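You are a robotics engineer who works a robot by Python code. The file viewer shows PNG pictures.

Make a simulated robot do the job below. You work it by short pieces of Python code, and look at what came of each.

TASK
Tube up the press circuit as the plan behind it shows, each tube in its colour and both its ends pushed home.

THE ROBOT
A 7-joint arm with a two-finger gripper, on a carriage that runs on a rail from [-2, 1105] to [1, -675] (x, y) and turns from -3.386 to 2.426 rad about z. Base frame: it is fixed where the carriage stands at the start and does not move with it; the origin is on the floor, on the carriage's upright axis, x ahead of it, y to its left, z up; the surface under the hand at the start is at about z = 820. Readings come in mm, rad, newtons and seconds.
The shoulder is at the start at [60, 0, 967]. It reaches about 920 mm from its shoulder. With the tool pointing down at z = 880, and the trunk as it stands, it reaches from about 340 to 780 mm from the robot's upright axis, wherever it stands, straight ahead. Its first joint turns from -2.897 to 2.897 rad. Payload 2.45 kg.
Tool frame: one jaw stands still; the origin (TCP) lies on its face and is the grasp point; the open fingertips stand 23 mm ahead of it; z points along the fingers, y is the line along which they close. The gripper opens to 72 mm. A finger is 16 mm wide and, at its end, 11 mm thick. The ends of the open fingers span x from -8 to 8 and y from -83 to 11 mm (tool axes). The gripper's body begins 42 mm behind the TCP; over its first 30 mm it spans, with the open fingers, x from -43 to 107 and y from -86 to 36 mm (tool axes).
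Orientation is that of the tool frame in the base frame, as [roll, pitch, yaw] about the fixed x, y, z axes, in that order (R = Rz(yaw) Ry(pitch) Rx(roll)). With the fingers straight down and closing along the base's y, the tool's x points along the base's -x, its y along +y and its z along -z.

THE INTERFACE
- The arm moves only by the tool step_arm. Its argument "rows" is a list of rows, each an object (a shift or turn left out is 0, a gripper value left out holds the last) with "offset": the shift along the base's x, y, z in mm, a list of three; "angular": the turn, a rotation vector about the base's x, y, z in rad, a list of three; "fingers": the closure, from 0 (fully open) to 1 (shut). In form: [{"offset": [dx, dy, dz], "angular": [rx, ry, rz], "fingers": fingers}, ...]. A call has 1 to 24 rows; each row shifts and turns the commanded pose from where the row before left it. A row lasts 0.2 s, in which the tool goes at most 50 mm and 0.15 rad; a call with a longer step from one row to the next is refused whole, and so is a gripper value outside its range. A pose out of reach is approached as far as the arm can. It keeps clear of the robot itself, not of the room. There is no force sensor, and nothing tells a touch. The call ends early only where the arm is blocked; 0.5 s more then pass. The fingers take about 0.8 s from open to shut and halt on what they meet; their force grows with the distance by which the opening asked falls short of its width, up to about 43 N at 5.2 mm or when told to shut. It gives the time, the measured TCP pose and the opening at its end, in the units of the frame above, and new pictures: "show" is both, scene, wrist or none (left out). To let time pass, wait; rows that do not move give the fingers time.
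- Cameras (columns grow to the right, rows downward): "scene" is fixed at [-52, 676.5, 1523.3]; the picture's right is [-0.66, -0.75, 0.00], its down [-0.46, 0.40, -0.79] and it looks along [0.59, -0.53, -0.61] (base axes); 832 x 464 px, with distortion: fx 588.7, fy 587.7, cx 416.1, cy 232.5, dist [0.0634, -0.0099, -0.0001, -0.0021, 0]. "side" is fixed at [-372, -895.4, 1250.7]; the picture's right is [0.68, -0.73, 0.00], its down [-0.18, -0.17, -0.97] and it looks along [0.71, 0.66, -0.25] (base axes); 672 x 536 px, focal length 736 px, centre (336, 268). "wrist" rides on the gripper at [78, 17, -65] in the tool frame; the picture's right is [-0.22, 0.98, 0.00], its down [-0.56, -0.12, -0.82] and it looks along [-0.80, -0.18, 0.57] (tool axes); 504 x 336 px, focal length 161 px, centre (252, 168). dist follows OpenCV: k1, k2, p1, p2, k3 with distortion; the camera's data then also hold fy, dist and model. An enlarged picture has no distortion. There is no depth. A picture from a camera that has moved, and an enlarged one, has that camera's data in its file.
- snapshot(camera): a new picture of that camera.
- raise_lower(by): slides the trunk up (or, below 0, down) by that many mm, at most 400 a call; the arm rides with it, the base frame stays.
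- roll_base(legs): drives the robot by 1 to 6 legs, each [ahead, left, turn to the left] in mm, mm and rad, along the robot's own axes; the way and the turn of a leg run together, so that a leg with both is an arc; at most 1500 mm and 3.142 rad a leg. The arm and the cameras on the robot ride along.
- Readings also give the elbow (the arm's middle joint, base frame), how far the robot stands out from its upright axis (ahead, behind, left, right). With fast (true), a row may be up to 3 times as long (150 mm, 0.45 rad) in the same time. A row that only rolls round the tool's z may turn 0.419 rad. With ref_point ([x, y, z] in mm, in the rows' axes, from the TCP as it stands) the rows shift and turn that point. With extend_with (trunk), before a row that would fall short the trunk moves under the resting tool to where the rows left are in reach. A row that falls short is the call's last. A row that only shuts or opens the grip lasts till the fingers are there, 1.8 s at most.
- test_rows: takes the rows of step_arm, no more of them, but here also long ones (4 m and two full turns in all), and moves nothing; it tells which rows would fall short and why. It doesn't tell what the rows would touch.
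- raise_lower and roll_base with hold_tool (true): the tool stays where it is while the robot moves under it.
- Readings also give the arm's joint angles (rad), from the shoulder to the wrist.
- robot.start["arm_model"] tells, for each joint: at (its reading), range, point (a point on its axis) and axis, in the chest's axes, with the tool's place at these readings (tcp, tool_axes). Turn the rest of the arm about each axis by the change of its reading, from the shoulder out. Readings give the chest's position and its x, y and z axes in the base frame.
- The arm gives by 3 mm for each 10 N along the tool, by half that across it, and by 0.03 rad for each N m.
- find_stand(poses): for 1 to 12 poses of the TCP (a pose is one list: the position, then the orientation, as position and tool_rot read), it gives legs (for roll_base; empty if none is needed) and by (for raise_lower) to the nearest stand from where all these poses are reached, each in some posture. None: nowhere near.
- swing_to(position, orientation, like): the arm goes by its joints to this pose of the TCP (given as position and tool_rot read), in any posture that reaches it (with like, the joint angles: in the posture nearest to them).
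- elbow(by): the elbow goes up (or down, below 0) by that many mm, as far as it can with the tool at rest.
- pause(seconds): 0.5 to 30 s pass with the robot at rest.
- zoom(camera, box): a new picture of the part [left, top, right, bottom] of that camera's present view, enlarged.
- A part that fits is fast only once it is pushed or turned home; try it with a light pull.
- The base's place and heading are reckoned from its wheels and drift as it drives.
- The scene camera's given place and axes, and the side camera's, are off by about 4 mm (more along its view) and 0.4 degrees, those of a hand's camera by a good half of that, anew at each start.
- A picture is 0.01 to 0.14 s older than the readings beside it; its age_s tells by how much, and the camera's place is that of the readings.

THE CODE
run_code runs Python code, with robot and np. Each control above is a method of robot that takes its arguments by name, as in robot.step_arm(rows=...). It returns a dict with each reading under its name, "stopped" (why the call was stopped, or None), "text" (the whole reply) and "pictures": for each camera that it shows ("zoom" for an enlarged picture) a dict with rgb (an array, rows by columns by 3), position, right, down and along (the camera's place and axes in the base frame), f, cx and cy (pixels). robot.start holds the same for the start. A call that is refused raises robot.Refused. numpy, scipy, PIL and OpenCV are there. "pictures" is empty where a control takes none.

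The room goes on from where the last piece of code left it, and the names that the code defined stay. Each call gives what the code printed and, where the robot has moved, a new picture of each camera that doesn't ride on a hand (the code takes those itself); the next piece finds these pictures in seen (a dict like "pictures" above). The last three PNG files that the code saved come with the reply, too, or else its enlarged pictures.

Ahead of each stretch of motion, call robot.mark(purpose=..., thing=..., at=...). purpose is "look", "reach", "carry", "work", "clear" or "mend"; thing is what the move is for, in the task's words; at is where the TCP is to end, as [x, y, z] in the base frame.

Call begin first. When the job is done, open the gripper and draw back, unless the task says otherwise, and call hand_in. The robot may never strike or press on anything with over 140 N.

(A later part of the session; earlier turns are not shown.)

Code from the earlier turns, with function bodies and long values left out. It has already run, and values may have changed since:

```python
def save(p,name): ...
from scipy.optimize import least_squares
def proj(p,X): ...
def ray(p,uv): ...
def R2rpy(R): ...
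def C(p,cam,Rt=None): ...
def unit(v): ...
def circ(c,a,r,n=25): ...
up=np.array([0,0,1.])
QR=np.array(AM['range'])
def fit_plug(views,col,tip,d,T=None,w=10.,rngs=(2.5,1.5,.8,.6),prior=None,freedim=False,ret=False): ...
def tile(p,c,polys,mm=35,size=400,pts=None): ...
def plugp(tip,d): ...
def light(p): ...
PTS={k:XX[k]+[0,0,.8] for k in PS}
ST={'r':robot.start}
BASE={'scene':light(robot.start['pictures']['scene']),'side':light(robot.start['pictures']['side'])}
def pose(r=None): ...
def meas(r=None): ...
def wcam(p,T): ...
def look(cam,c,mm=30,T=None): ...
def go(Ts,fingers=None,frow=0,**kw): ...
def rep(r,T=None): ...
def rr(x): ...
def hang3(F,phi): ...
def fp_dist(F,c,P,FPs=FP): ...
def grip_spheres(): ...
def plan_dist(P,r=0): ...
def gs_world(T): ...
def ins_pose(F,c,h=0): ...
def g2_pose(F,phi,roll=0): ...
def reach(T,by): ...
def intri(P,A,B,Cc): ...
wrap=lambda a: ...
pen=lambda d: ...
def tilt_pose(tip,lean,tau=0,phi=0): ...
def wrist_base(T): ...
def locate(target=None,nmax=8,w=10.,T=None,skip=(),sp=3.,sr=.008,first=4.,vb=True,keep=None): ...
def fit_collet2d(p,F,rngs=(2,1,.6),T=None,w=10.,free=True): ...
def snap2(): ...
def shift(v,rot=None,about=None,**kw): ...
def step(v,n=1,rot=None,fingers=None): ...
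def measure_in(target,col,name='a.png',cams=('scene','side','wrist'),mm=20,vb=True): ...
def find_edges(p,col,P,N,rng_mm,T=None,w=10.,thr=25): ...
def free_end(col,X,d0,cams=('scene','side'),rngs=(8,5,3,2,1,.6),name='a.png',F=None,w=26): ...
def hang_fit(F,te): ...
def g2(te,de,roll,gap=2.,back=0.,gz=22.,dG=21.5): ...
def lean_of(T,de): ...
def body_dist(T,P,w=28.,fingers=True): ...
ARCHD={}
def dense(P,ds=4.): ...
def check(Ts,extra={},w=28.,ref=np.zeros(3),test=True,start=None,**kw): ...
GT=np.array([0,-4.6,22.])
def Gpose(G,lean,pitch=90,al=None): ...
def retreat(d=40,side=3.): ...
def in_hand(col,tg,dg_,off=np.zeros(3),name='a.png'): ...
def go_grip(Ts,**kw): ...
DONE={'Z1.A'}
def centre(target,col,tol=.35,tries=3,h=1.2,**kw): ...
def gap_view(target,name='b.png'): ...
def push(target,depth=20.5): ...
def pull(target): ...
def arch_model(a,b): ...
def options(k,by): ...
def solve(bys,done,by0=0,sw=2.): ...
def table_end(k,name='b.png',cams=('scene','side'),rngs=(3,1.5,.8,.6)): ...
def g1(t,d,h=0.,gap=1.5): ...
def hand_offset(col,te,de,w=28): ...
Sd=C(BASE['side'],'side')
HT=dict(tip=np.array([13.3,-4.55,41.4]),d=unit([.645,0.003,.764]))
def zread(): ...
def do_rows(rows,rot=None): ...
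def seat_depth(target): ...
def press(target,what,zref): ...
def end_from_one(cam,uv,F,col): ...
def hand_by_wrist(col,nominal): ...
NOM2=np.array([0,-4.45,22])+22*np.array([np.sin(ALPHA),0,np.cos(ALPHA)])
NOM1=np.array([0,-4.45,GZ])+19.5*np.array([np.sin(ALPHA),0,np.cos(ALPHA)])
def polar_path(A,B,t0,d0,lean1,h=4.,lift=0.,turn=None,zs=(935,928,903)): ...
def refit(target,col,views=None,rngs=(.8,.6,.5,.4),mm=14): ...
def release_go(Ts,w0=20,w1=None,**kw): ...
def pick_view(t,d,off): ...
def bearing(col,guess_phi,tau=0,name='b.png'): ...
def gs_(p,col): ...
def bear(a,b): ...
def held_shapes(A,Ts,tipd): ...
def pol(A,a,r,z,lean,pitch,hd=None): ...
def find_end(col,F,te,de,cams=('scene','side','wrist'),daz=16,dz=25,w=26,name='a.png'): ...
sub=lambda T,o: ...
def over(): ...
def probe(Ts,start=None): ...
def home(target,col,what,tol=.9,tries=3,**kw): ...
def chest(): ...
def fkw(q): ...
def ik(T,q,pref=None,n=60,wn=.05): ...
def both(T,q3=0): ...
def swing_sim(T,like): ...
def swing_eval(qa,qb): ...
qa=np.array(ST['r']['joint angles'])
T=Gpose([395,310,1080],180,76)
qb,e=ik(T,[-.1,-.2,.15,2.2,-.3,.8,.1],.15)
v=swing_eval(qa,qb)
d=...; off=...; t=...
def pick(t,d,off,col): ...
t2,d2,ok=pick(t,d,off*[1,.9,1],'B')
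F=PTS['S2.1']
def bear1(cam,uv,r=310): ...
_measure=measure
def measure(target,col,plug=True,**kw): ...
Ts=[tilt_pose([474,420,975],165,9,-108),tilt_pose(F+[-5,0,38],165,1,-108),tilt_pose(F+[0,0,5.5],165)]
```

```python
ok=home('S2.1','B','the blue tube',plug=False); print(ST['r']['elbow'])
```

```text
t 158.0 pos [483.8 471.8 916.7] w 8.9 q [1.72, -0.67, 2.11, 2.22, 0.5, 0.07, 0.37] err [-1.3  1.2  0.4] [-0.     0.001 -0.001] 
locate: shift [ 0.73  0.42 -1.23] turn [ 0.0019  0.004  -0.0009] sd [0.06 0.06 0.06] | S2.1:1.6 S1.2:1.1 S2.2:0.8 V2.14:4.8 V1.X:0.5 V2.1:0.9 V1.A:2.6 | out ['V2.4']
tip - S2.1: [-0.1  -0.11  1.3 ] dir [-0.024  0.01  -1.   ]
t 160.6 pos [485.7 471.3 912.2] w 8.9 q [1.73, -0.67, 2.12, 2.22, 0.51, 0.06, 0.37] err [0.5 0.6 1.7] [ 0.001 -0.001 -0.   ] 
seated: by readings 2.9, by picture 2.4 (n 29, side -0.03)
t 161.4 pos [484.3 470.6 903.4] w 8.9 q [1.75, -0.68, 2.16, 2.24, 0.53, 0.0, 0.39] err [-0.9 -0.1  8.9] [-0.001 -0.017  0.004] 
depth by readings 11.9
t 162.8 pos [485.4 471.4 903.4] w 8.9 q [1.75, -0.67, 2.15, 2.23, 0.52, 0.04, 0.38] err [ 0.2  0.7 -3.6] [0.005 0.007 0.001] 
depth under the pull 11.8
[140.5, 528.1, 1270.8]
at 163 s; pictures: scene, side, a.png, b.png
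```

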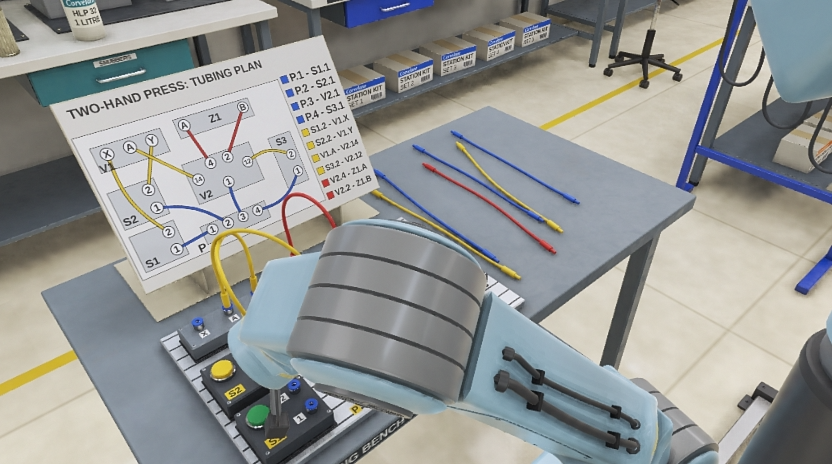

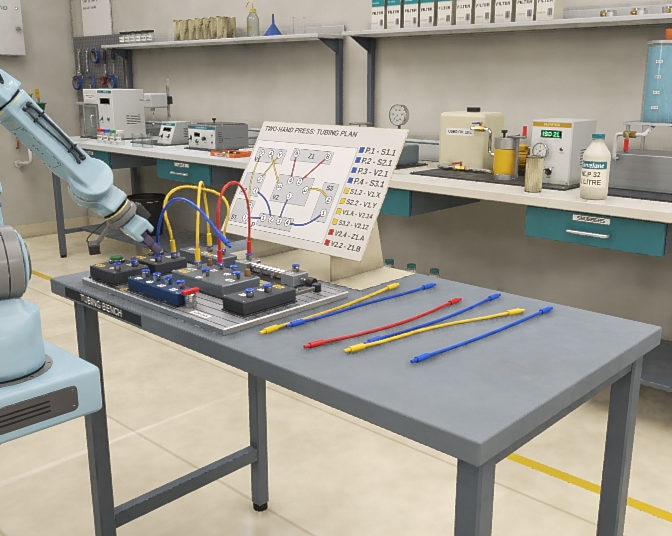

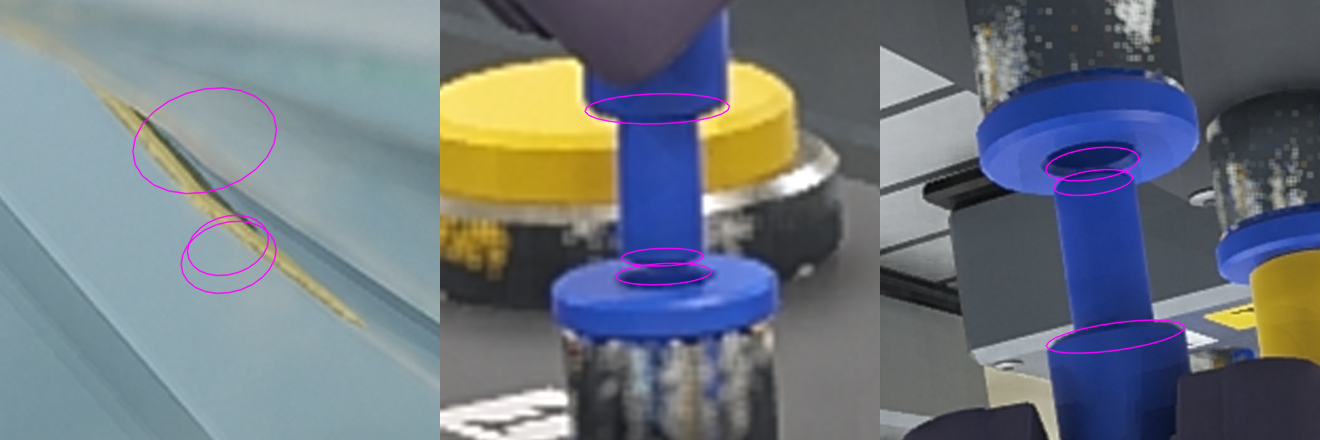

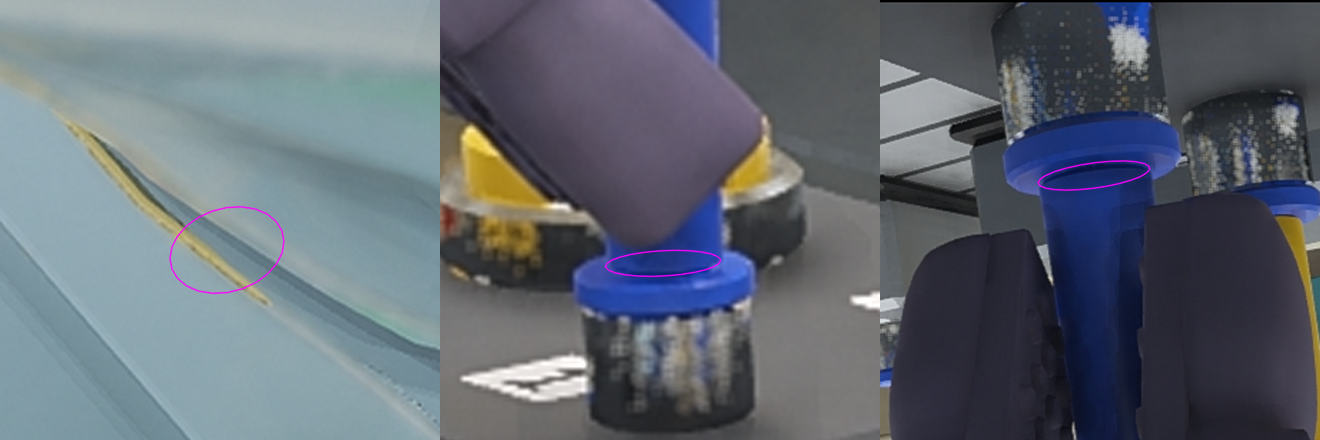

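```python
ST.pop('est',None)
def guess_end(cam,uv,F,col):
    X,d0=end_from_one(cam,uv,F,col); p=look(cam,X-d0*20,45); v=unit(X-p['position'])
    te,de,i=fit_plug([p],col,X,d0,rngs=(6,4,2,1,.6),prior=lambda a,b:np.r_[np.repeat((b-d0)/.04,2),np.ones(4)*((a-X)@v)/1.]); print(te.round(1),de.round(3),i['n'],i['rms'])
    save(np.hstack([tile(q,te-de*20,plugp(te,de),45,440) for q in[look(k,te,45) for k in('scene','side','wrist')] if q is not None]),'a.png'); return te,de
te,de=guess_end('side',(230,247),F,'B')
H=hang_fit(F,te); RO=15; Tpre=g2(te,de,RO,back=32,gap=7); B=PTS['P.2']
Ts=[retreat(14,3),retreat(45,5),Gpose([415,350,1005],205,62),(Tpre[0]+[-8,25,40],Tpre[1]),Tpre]
ok=check(Ts,{'hang':H[5:-6]},ref=GT,w=26)
probe(Ts+[g2(te,de,RO),Gpose([425,250,940],225,60),Gpose(B+[0,0,10],205,90)])
```

```text
guess [466. 168. 945.] az -96 misfit 1.0
[466.5 167.5 945. ] [-0.106 -0.897 -0.429] [63] 0.27
18 rows; plan 241; lowest 885; hang 16(motor@0%)
every row is in reach
would fall short: row 8 (row 8: joint 4 at its end (1 is at the shoulder); short by 38.0 mm and 0.227 rad; the last pose is in reach with the trunk moved by -150.0 mm; with extend_with the robot looks for a place from which the rows are in reach)
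at 163 s; pictures: scene, side, a.png
```

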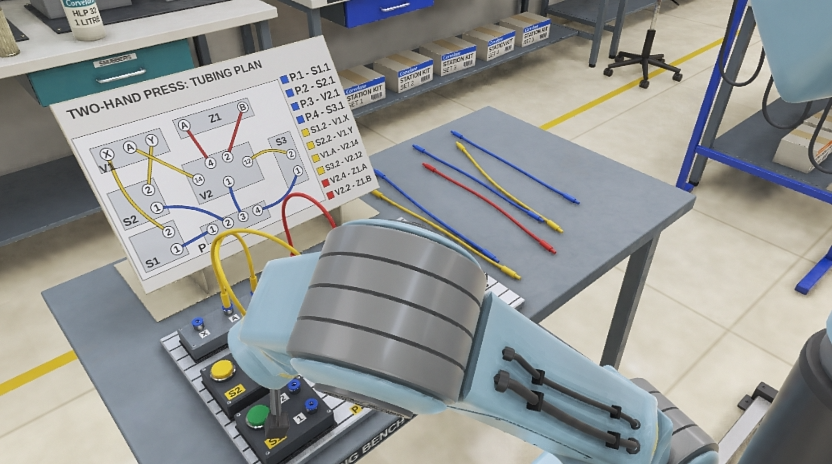

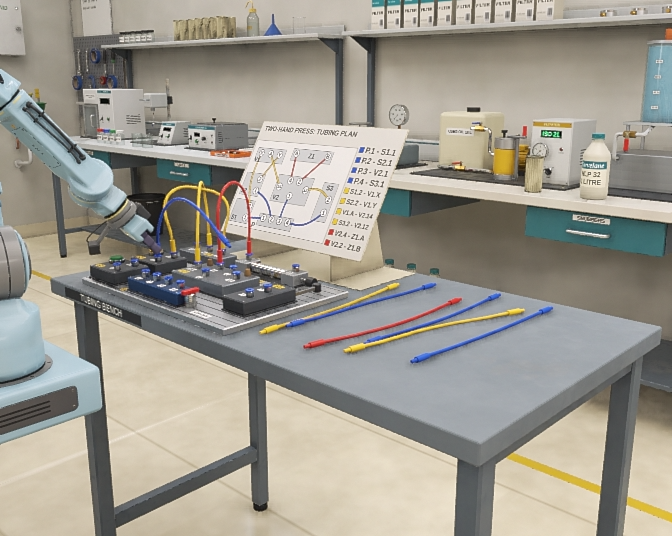

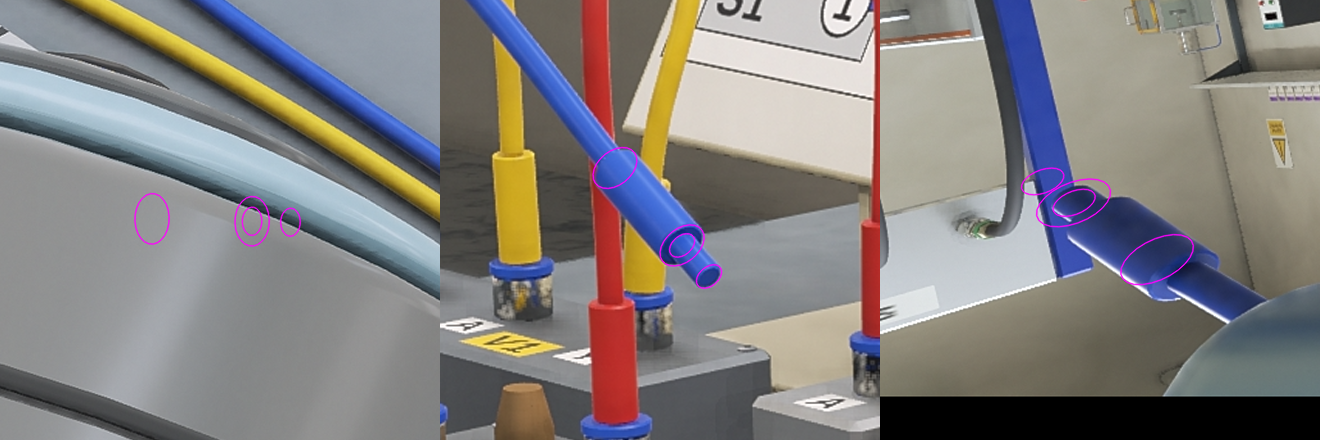

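```python
for q4 in(2.45,2.565):
    q=np.array([0,0,0,q4,0,0,0.]); p,R,P,A_=fkw(q); print(q4,np.linalg.norm(P[5]-P[1]).round(0))
te,de=free_end('B',te+unit(te-Sd['position'])*6,de,F=F,cams=('side','wrist'),rngs=(4,3,2,1,.6))
H=hang_fit(F,te); RO=5; Tpre=g2(te,de,RO,back=32,gap=7)
Ts=[retreat(14,3),retreat(45,5),Gpose([420,350,1010],210,60),(Tpre[0]+[-10,25,40],Tpre[1]),Tpre]
ok=check(Ts,{'hang':H[5:-6]},ref=GT,w=26)
probe(Ts+[g2(te,de,RO),Gpose([440,250,940],250,60),Gpose(B+[0,0,10],245,90),Gpose(B+[0,0,-2],245,90)])
```

```text
2.45 329.0
2.565 292.0
free end [466.6 167.8 945. ] [-0.11  -0.898 -0.425] pitch 25 heading -97 az -96.2 r 297 {'n': [63, 36], 'rms': 0.43, 'sd': [0.03, 0.06, 0.04, 0.0, 0.0]}
19 rows; plan 241; lowest 885; hang 16(motor@0%)
every row is in reach
would fall short: row 9 (row 9: joint 1, 3, 4, 7 at its end (1 is at the shoulder); short by 4.0 mm and 0.0 rad; another posture of the arm reaches the last pose; with extend_with the robot looks for a place from which the rows are in reach)
at 163 s; pictures: scene, side, a.png
```

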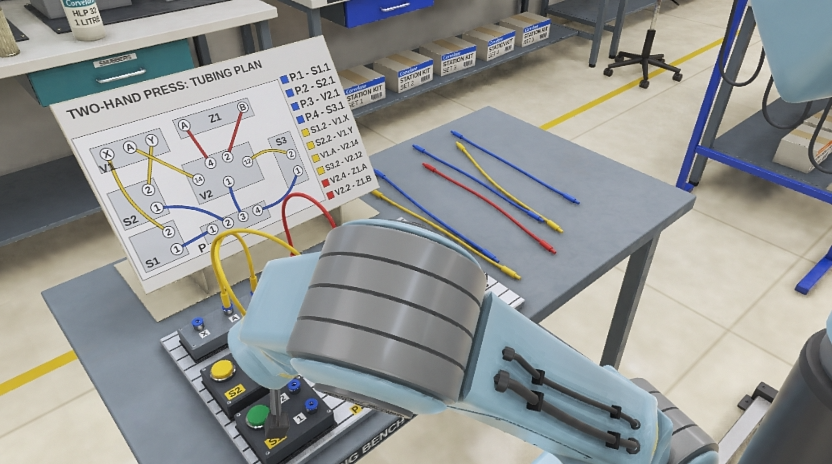

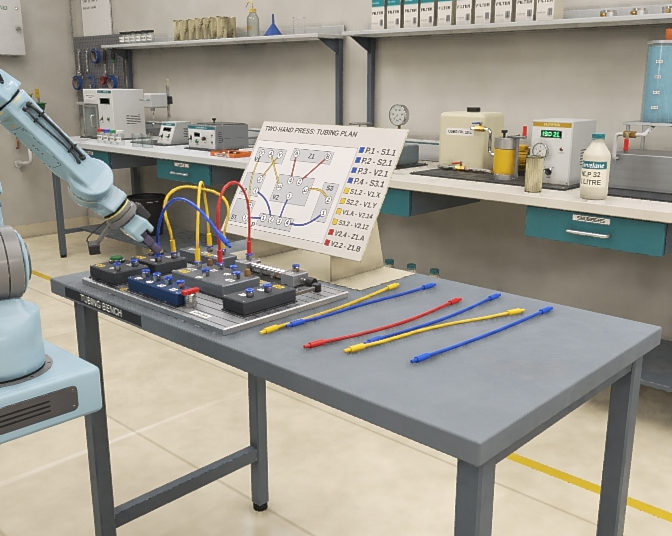

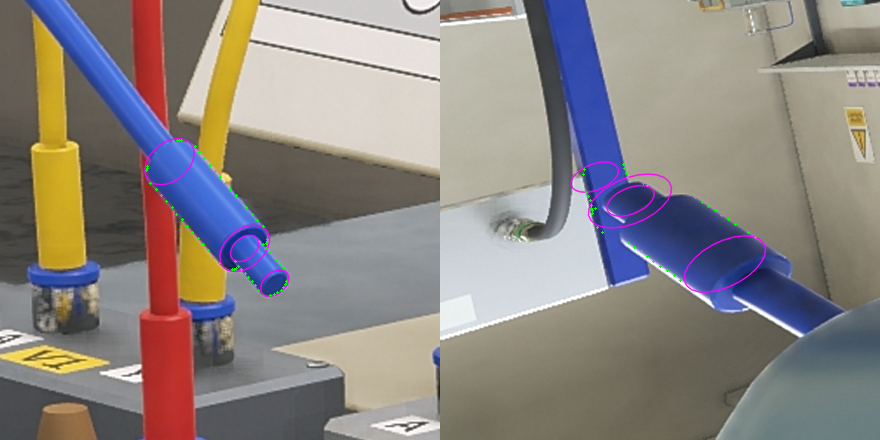

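```python
ALLP=np.vstack([dense(v,8) for v in list(ARCHD.values())+[H]])
q_now=np.array(ST['r']['joint angles']); R_=[]
for Gs,ls,ps in(([440,470,960],168,85),([410,440,1010],180,75),([400,400,1050],190,65)):
    Ta=Gpose(Gs,ls,ps); qa,e=ik(Ta,q_now,2.1)
    for dx,dy,dz in((-20,20,50),(-40,40,80),(-60,80,90),(-60,120,90)):
        Tb=(Tpre[0]+[dx,dy,dz],Tpre[1])
        for q3 in(-.6,0,.6):
            qb,e=ik(Tb,[.2+q3*.7,.1,q3,1.9,0,1.,-1.5],q3)
            if e>3e-3 or qb[5]<.2 or (qb<QR[:,0]+.1).any() or (qb>QR[:,1]-.1).any(): continue
            R_.append((swing_eval(qa,qb),Gs,(dx,dy,dz),qa,qb))
R_=[r for r in R_ if r[0][3]<190 and r[0][4]<45]; R_.sort(key=lambda r:-min(r[0][0],60)+r[0][5]*.05)
for v,g,o,qa,qb in R_[:10]: print(np.round(v,1),g,o,qa.round(2),qb.round(2))
```

```text
[  92.2  347.3 1045.7   30.4    0.   113.2    1.4] [400, 400, 1050] (-60, 120, 90) [ 1.15 -0.37  1.26  2.15  0.2   1.04 -0.59] [ 0.21  0.04  0.6   2.01 -0.9   1.55 -1.3 ]
[  92.2  347.3 1045.7   40.5    0.   128.4    1.4] [400, 400, 1050] (-60, 120, 90) [ 1.15 -0.37  1.26  2.15  0.2   1.04 -0.59] [-0.37  0.03  0.    2.01 -0.88  1.53 -1.32]
[  92.2  347.3 1045.7   26.     0.   141.     1.4] [400, 400, 1050] (-60, 80, 90) [ 1.15 -0.37  1.26  2.15  0.2   1.04 -0.59] [ 0.34  0.    0.6   2.04 -0.88  1.48 -1.39]
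[  92.2  347.3 1045.7   48.6    0.   142.5    1.4] [400, 400, 1050] (-60, 120, 90) [ 1.15 -0.37  1.26  2.15  0.2   1.04 -0.59] [-0.95  0.04 -0.6   2.01 -0.85  1.52 -1.34]
[  70.4  347.3 1005.3    7.6    0.   143.1    1.6] [410, 440, 1010] (-60, 120, 90) [ 1.52 -0.03  2.1   2.25 -0.57  0.63  0.73] [ 0.21  0.04  0.6   2.01 -0.9   1.55 -1.3 ]
[  70.   346.9 1005.3    8.6    0.   143.6    1.6] [410, 440, 1010] (-60, 120, 90) [ 1.52 -0.03  2.1   2.25 -0.57  0.63  0.73] [-0.37  0.03  0.    2.01 -0.88  1.53 -1.32]
[  68.9  344.3 1005.3   11.     0.   144.8    1.6] [410, 440, 1010] (-60, 120, 90) [ 1.52 -0.03  2.1   2.25 -0.57  0.63  0.73] [-0.95  0.04 -0.6   2.01 -0.85  1.52 -1.34]
[  92.2  347.3 1045.7   38.2    0.   154.6    1.4] [400, 400, 1050] (-60, 80, 90) [ 1.15 -0.37  1.26  2.15  0.2   1.04 -0.59] [-0.26  0.    0.    2.04 -0.88  1.48 -1.39]
[  92.2  347.3 1045.7   48.6    0.   168.6    1.4] [400, 400, 1050] (-60, 80, 90) [ 1.15 -0.37  1.26  2.15  0.2   1.04 -0.59] [-0.86  0.   -0.6   2.04 -0.88  1.48 -1.39]
[  88.4  325.  1045.7   25.8    0.   177.5    1.4] [400, 400, 1050] (-40, 40, 80) [ 1.15 -0.37  1.26  2.15  0.2   1.04 -0.59] [ 0.44  0.05  0.6   2.03 -0.9   1.4  -1.42]
at 163 s; pictures: none, as the robot has not moved
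```

```python
def swing(T,like,mincl=25):
    qa=np.array(ST['r']['joint angles']); qb,e=ik(T,like,like[2]); v=swing_eval(qa,qb); print('swing to',qb.round(2),np.round(v,1))
    if e>3e-3 or v[0]<mincl or v[1]<40 or v[2]<890 or v[3]>170 or v[4]>40: print('NOT SAFE'); return False
    r=robot.swing_to(position=(T[0]+[-1.2,-.3,1.]).round(2).tolist(),orientation=R2rpy(T[1]).round(4).tolist(),like=qb.round(3).tolist()); ST['r']=r; ST['cmd']=T; ST.pop('est',None); rep(r,T); return not r['stopped']
RO=-8; Tpre=g2(te,de,RO,back=32,gap=7); Ts=[retreat(14,3),retreat(45,5),Gpose([425,452,990],174,78)]
if check(Ts,{'hang':H[5:-6]},ref=GT,w=26):
    robot.mark(purpose='reach',thing='free end of the blue tube',at=g2(te,de,RO)[0].round(0).tolist())
    release_go(Ts,20,26,ref=GT)
    if swing((Tpre[0]+[-22,20,55],Tpre[1]),[.2,.2,0,1.9,-.7,1.3,-1.5]):
        go([Tpre],ref=GT); te,de=find_end('B',F,te,de)
```

```text
5 rows; plan 241; lowest 885; hang 16(motor@0%)
every row is in reach
t 165.1 pos [ 414.3  457.3 1009. ] w 26.2 q [1.3, -0.37, 1.7, 2.25, 0.13, 0.49, 0.25] err [-0.9 -0.4 -0.4] [-0.002 -0.001  0.   ] 
swing to [-0.06  0.18  0.    1.93 -0.86  1.47 -1.72] [ 62.6 276.8 984.   60.6   0.  284.8   1.9]
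t 169.9 pos [ 441.   214.8 1062.7] w 26.2 q [0.0, 0.18, 0.06, 1.93, -0.87, 1.48, -1.72] err [-1.1 -1.6  0.4] [ 0.003  0.002 -0.003] 
t 170.9 pos [ 463.3  195.2 1006.8] w 26.2 q [-0.02, 0.29, -0.02, 1.96, -0.83, 1.29, -1.63] err [-0.8 -1.2 -0.5] [ 0.003  0.002 -0.003] 
coarse [477. 164. 925.] score 21.6
free end [476.1 165.4 925.4] [-0.068 -0.869 -0.491] pitch 29 heading -94 az -94.3 r 299 {'n': [41, 62, 63], 'rms': 0.73, 'sd': [0.03, 0.05, 0.05, 0.0, 0.0]}
at 171 s; pictures: scene, side, a.png
```

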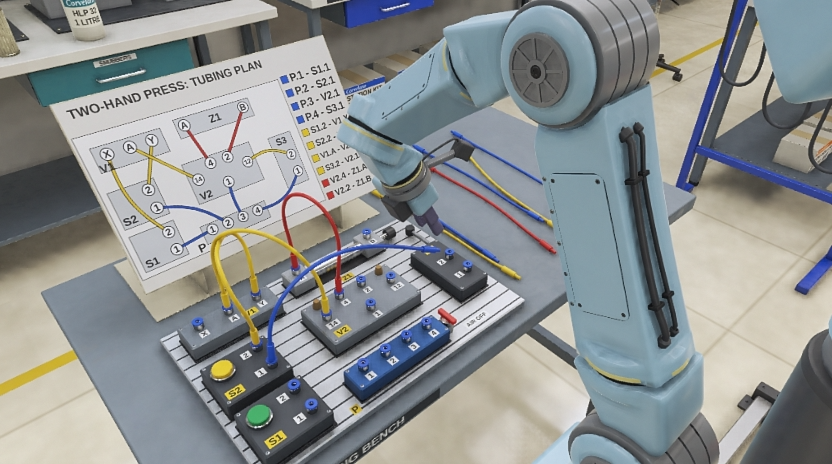

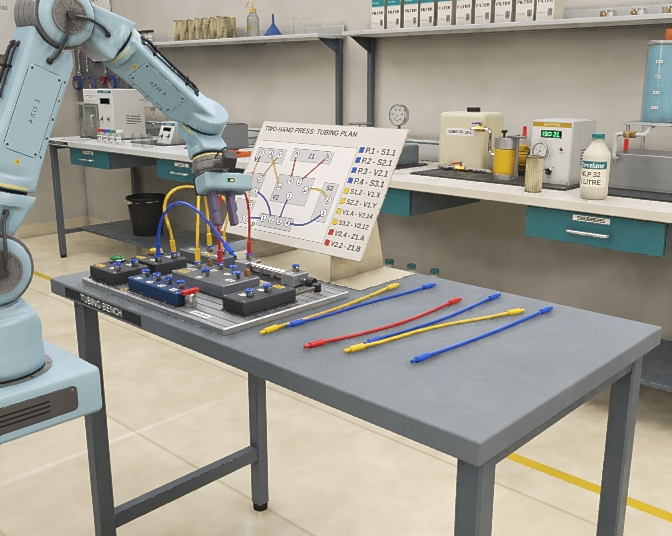

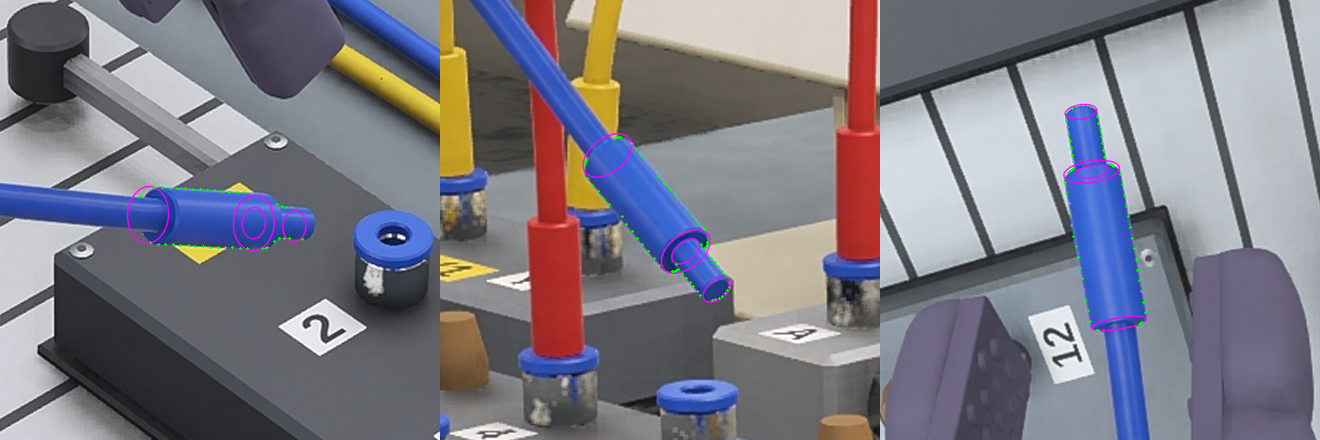

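```python
def grab2(col,te,de,RO):
    go_grip([g2(te,de,RO,gap=5,back=21,dG=22),g2(te,de,RO,gap=1.8,dG=22)],vmax=24,ref=GT); return hand_by_wrist(col,NOM2)
t2,d2,ok=grab2('B',te,de,RO); A=F; F=B
Ts=polar_path(A,F,t2,d2,262,h=5.5)
if ok and check(Ts,w=9,ref=HT['tip']) and probe(Ts+[tilt_pose(F-[0,0,21],262)]):
    robot.mark(purpose='carry',thing='blue tube, second end, to P.2',at=Ts[-1][0].round(0).tolist())
    go(Ts,ref=HT['tip']); t2,d2=measure('P.2','B',rngs=(1.8,1.2,.8,.6))
```

```text
t 172.8 pos [473.  194.5 959. ] w 8.7 q [0.02, 0.36, 0.0, 2.0, -0.74, 1.1, -1.61] err [-0.3  2.3  1.5] [-0.    -0.002 -0.   ] 
in hand [15.95 -3.96 40.59] [0.643 0.002 0.766] [40] 0.26
11 rows; plan 200; lowest 900; 
every row is in reach
every row is in reach
t 175.5 pos [400.6 317.7 920.5] w 8.7 q [0.47, 0.34, 0.32, 2.4, 0.78, 0.85, -2.69] err [-2.5  0.2 -1.7] [-0.     0.     0.001] 
locate: shift [-1.66  0.08 -1.9 ] turn [-0.0027  0.0017  0.003 ] sd [0.05 0.06 0.05] | P.2:0.4 P.3:0.4 V2.1:0.3 P.1:1.5 V2.4:0.4 V2.14:0.4 S1.1:1.1 | out ['S2.2']
tip - P.2: [-1.32  1.13  3.19] dir [-0.013 -0.016 -1.   ] {'n': [37, 36, 35], 'rms': 0.43, 'sd': [0.04, 0.04, 0.03, 0.0, 0.0]} 
  in hand [15.27 -4.24 41.64] [0.654 0.011 0.757] change [ 0.44  1.14 -0.36]
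at 175 s; pictures: scene, side, c.png, a.png
```

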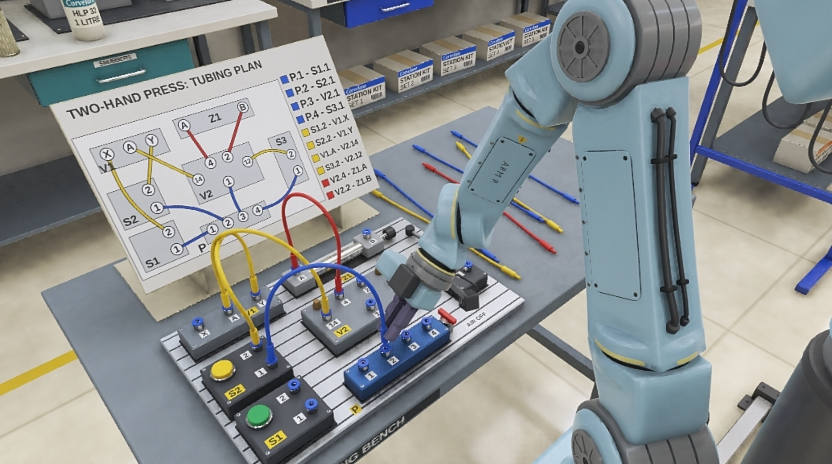

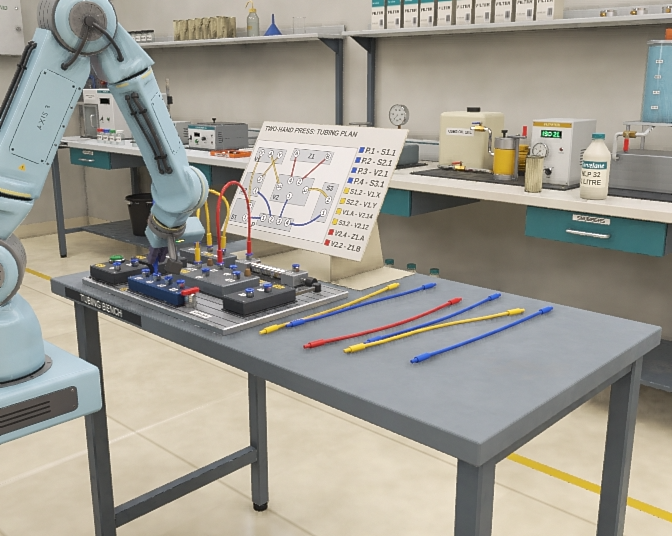

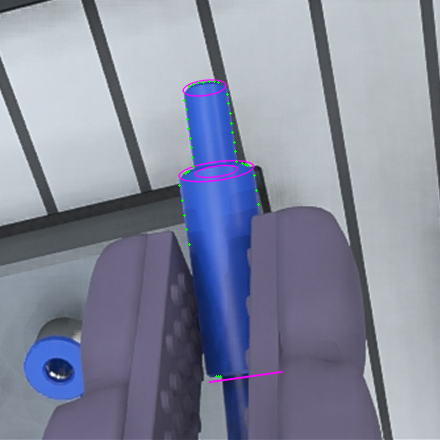

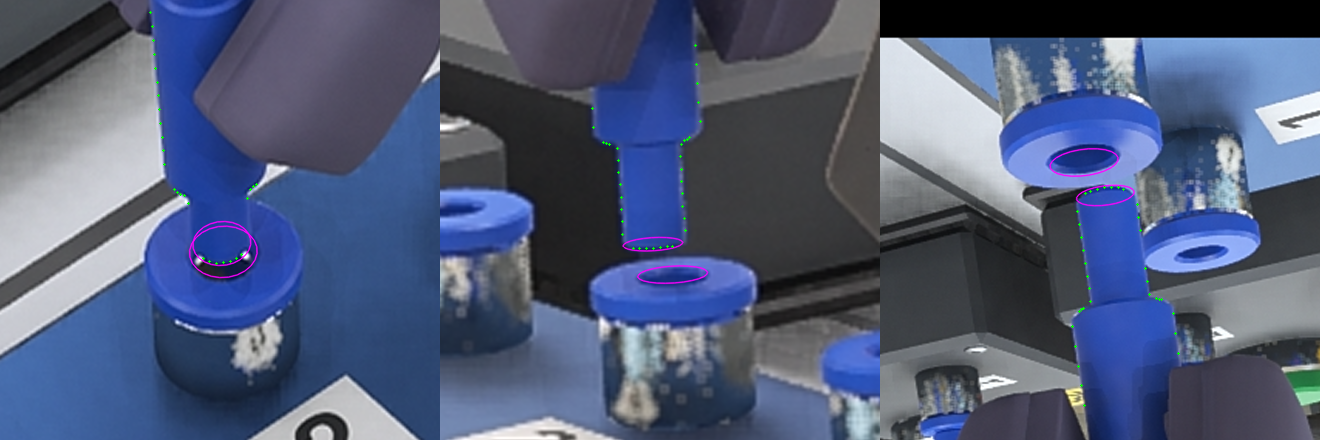

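```python
ok=home('P.2','B','the blue tube',plug=False)
```

```text
t 175.9 pos [402.9 315.6 920.1] w 8.7 q [0.48, 0.34, 0.32, 2.4, 0.77, 0.85, -2.69] err [-1.1 -1.1 -0.3] [0.    0.002 0.002] 
locate: shift [-0.84 -0.69 -1.23] turn [-0.0025  0.003   0.0038] sd [0.05 0.06 0.05] | P.2:0.4 P.3:0.6 V2.1:0.5 P.1:2.1 V2.4:0.3 V2.14:0.3 S1.1:1.4 | out ['S2.2']
tip - P.2: [ 0.42 -0.47  1.97] dir [-0.014 -0.015 -1.   ]
t 176.6 pos [402.4 316.1 915.7] w 8.7 q [0.48, 0.35, 0.32, 2.4, 0.78, 0.84, -2.7] err [-1.4 -0.9  1.8] [0.    0.003 0.006] 
seated: by readings 2.9, by picture 2.3 (n 31, side -0.13)
t 177.4 pos [401.1 316.8 904.6] w 8.7 q [0.49, 0.39, 0.33, 2.41, 0.83, 0.81, -2.76] err [-2.7 -0.2  6.7] [ 0.016 -0.006  0.007] 
depth by readings 12.7
t 178.3 pos [402.5 316.7 908.2] w 8.7 q [0.47, 0.37, 0.32, 2.4, 0.8, 0.81, -2.71] err [-1.3 -0.3 -2.2] [-0.008  0.007  0.003] 
depth under the pull 10.1
at 178 s; pictures: scene, side, a.png, b.png
```

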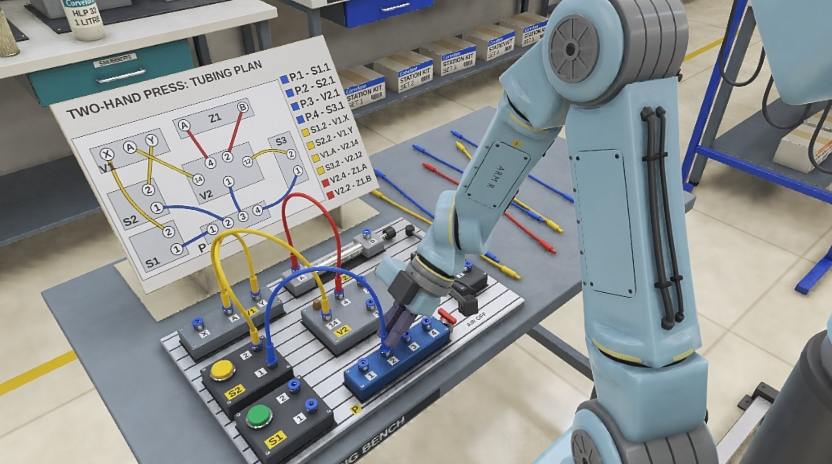

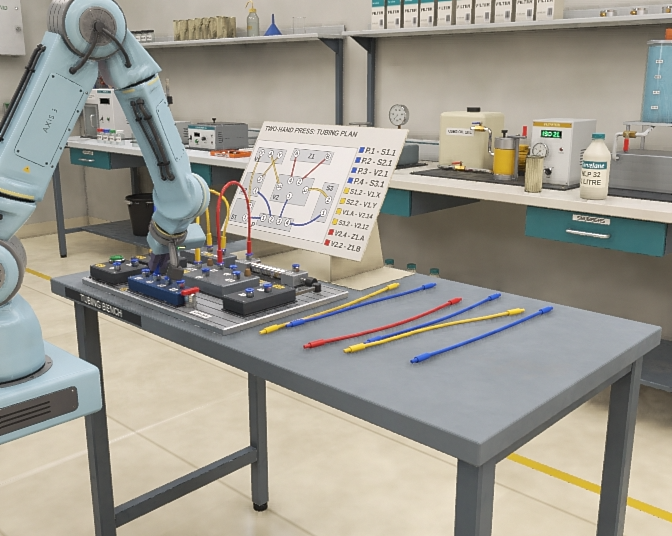

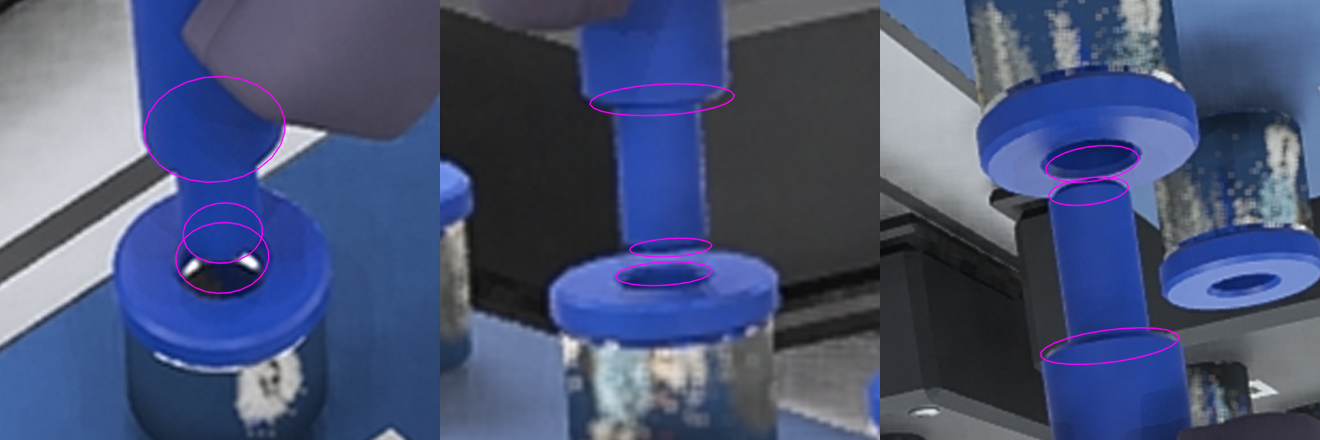

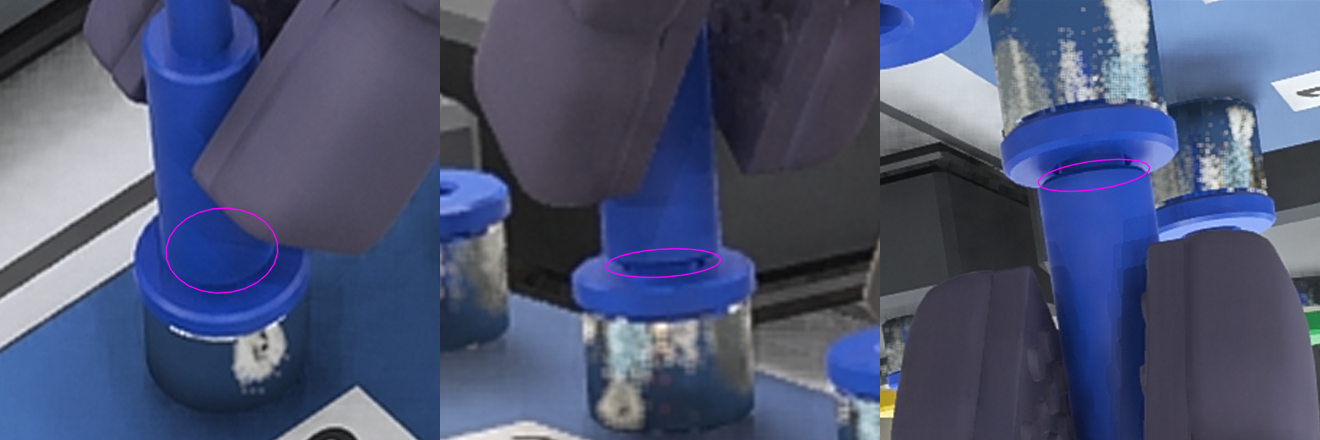

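```python
z0=zread(); do_rows([dict(offset=[0,0,2.5])]); print('rose',z0,zread()-z0); gap_view('P.2')
```

```text
t 178.7 pos [400.9 315.9 910.9] w 8.7 q [0.47, 0.36, 0.32, 2.4, 0.78, 0.82, -2.7] err [-2.9 -1.1 -2. ] [-0.009  0.009  0.008] 
rose 908.022387813685 2.886403013728682
at 179 s; pictures: scene, side, b.png
```

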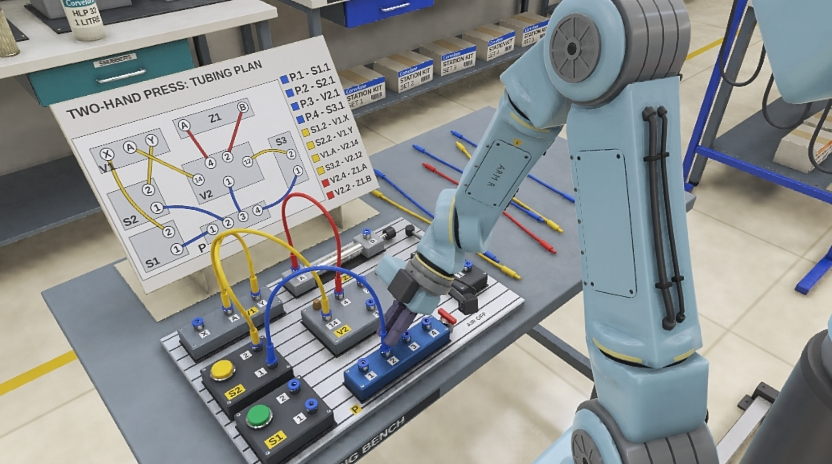

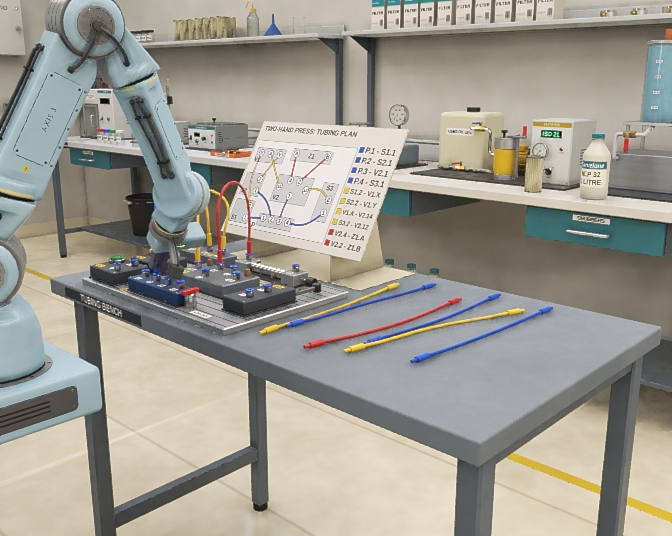

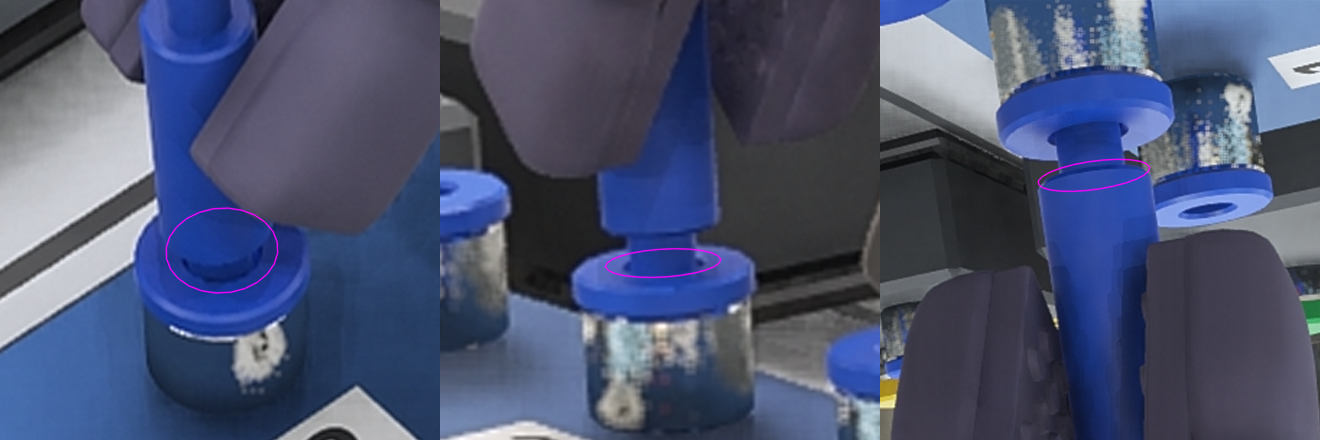

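```python
DONE.discard('P.2')
robot.mark(purpose='mend',thing='lift the blue tube end clear of P.2 to press it again',at=(pose()[0]+[0,0,9.5]).round(0).tolist())
do_rows([dict(offset=[0,0,5.]),dict(offset=[0,0,4.5])]); ST.pop('est',None)
t2,d2=measure('P.2','B',rngs=(1.5,1.,.8,.6))
def press(target,what,zref,extra=0.):
    r=do_rows([dict(offset=[0,0,-(16+extra)*f]) for f in(.4,.35,.25)]+[dict()]); z1=zread(); got=zref-z1; print('depth by readings %.1f'%got)
    if r['stopped'] or got<9.3: gap_view(target); print('NOT HOME'); return False
    robot.mark(purpose='work',thing='light pull on %s in %s'%(what,target),at=meas()[0].round(0).tolist())
    do_rows([dict(offset=[0,0,8.5+extra]),dict(offset=[0,0,5.])]); z2=zread(); gap_view(target)
    n,dep,side=seat_depth(target,(11,9,7)); held=dep>10.2; print('under the pull: rose %.1f, depth by picture %.1f (n %d)'%(z2-z1,dep,n),'HOLDS' if held else 'FREE?')
    if held: DONE.add(target)
    return held
def seat_depth(target,zs=(3,.5)):
    F=PTS[target]; R=ST['est'][1]; best=None; T=(F-zs[0]*up-R@HT['tip'],R); p=look('wrist',F,22,T)
    for z in zs:
        T=(F-z*up-R@HT['tip'],R); q=wcam(p,T); uv,i=fit_collet2d(q,F,(1.5,1,.6),T,9)
        if best is None or i['n']>best[0]: 
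            s=least_squares(lambda x:proj(wcam(light(p),(T[0]-up*x[0]+R[:,1]*x[1],R)),F)[0]-uv,[0,0]); best=(i['n'],z+s.x[0],s.x[1])
    ST['sv']=tile(p,F+[0,0,3],[],18,440); return best
if t2[2]-F[2]>1: ok=home('P.2','B','the blue tube',plug=False)
```

```text
t 179.5 pos [402.2 315.4 923.7] w 8.7 q [0.48, 0.33, 0.32, 2.39, 0.76, 0.86, -2.68] err [-1.6 -1.6  1.3] [0.    0.002 0.004] 
locate: shift [-1.11 -1.07  0.8 ] turn [-0.0028  0.0007  0.0041] sd [0.05 0.06 0.05] | P.2:0.4 P.3:0.9 V2.1:0.3 P.1:1.5 V2.4:0.6 V2.14:0.3 S1.1:0.4 S2.2:0.9 | out []
tip - P.2: [ 0.01 -0.41  6.02] dir [-0.013 -0.016 -1.   ] {'n': [40, 36, 37], 'rms': 0.46, 'sd': [0.03, 0.03, 0.04, 0.0, 0.0]} 
  in hand [15.15 -4.24 41.76] [0.654 0.012 0.756] change [ 0.02  0.17 -0.02]
t 180.0 pos [402.5 315.1 918.5] w 8.7 q [0.48, 0.35, 0.32, 2.4, 0.77, 0.84, -2.7] err [-1.3 -2.1  0.8] [-0.001  0.003  0.003] 
locate: shift [-0.8  -1.54 -0.3 ] turn [-0.0026  0.0036  0.0034] sd [0.05 0.06 0.05] | P.2:0.3 P.3:0.6 V2.1:0.2 P.1:1.0 V2.4:0.1 V2.14:0.3 S1.1:0.8 | out ['S2.2']
tip - P.2: [ 0.2  -0.62  0.18] dir [-0.016 -0.016 -1.   ]
t 180.7 pos [401.9 317.1 917.1] w 8.7 q [0.48, 0.35, 0.33, 2.4, 0.78, 0.83, -2.7] err [-1.8 -0.5  4.1] [-0.001  0.001  0.004] 
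seated: by readings 1.5, by picture 2.4 (n 33, side 0.13)
t 181.6 pos [402.3 316.2 905.3] w 8.7 q [0.49, 0.39, 0.34, 2.41, 0.83, 0.8, -2.76] err [-1.4 -1.4  8.3] [ 0.012 -0.007  0.002] 
depth by readings 13.1
t 182.5 pos [403.4 317.  908.1] w 8.7 q [0.47, 0.37, 0.33, 2.4, 0.8, 0.8, -2.7] err [-0.3 -0.6 -2.4] [-0.01   0.007  0.005] 
under the pull: rose 2.8, depth by picture 10.7 (n 23) HOLDS
at 182 s; pictures: scene, side, a.png, b.png
```

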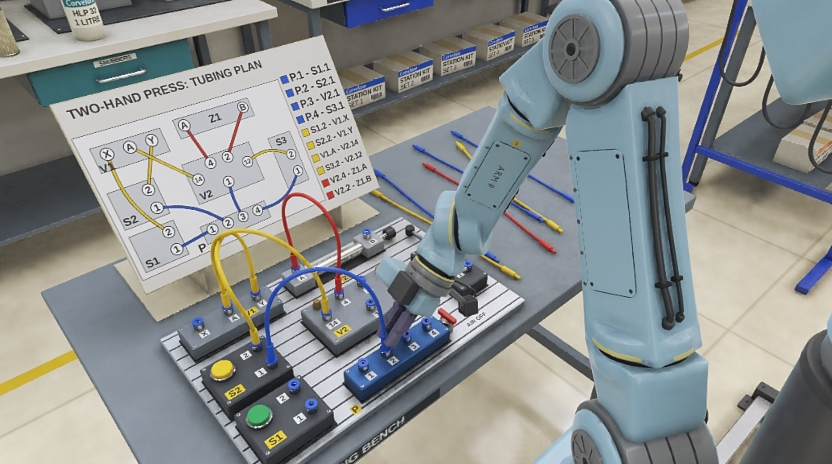

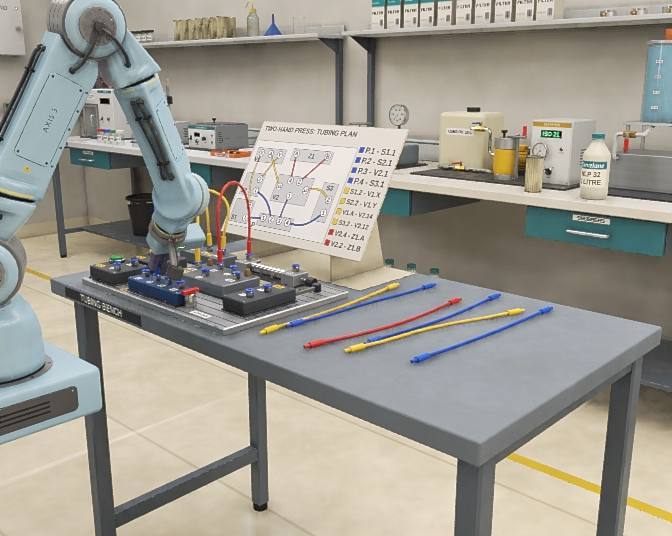

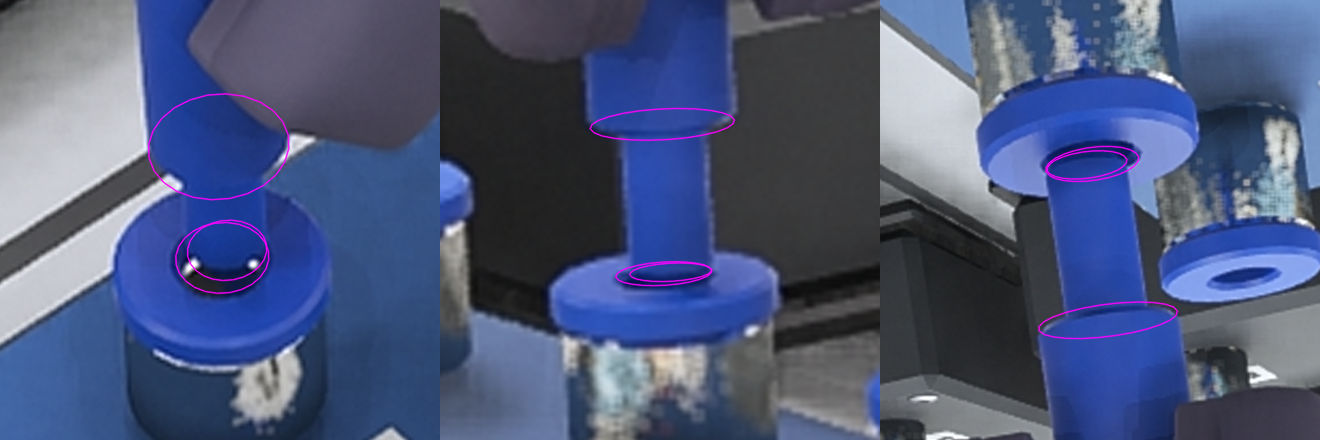

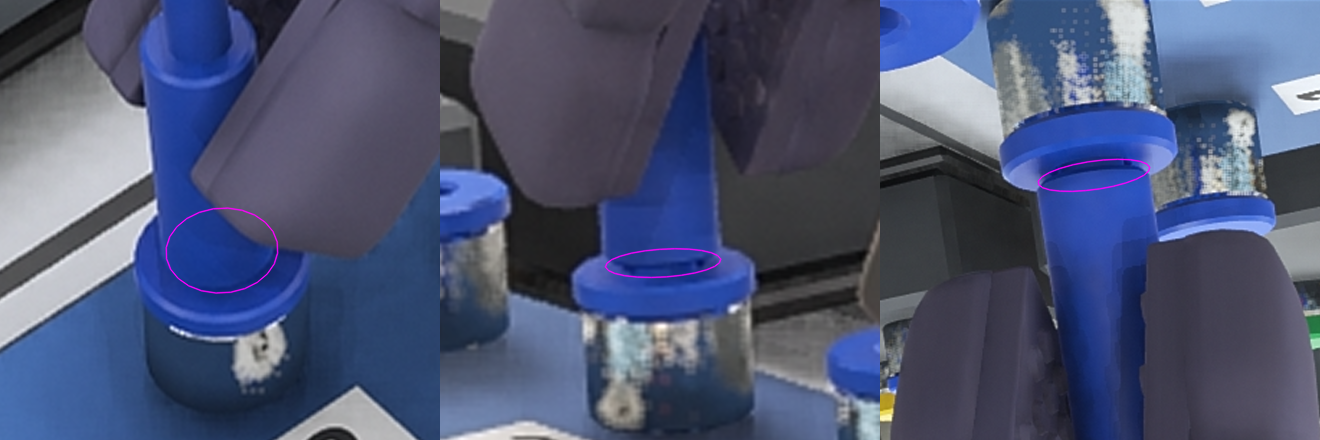

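```python
z0=zread(); do_rows([dict(offset=[0,0,2.5])]); print('rose',z0,zread()-z0); gap_view('P.2')
```

```text
t 183.2 pos [401.4 316.4 910.7] w 8.7 q [0.47, 0.36, 0.33, 2.4, 0.79, 0.81, -2.7] err [-2.3 -1.2 -2.3] [-0.01   0.006  0.004] 
rose 908.2707971635792 2.612912643345794
at 183 s; pictures: scene, side, b.png
```

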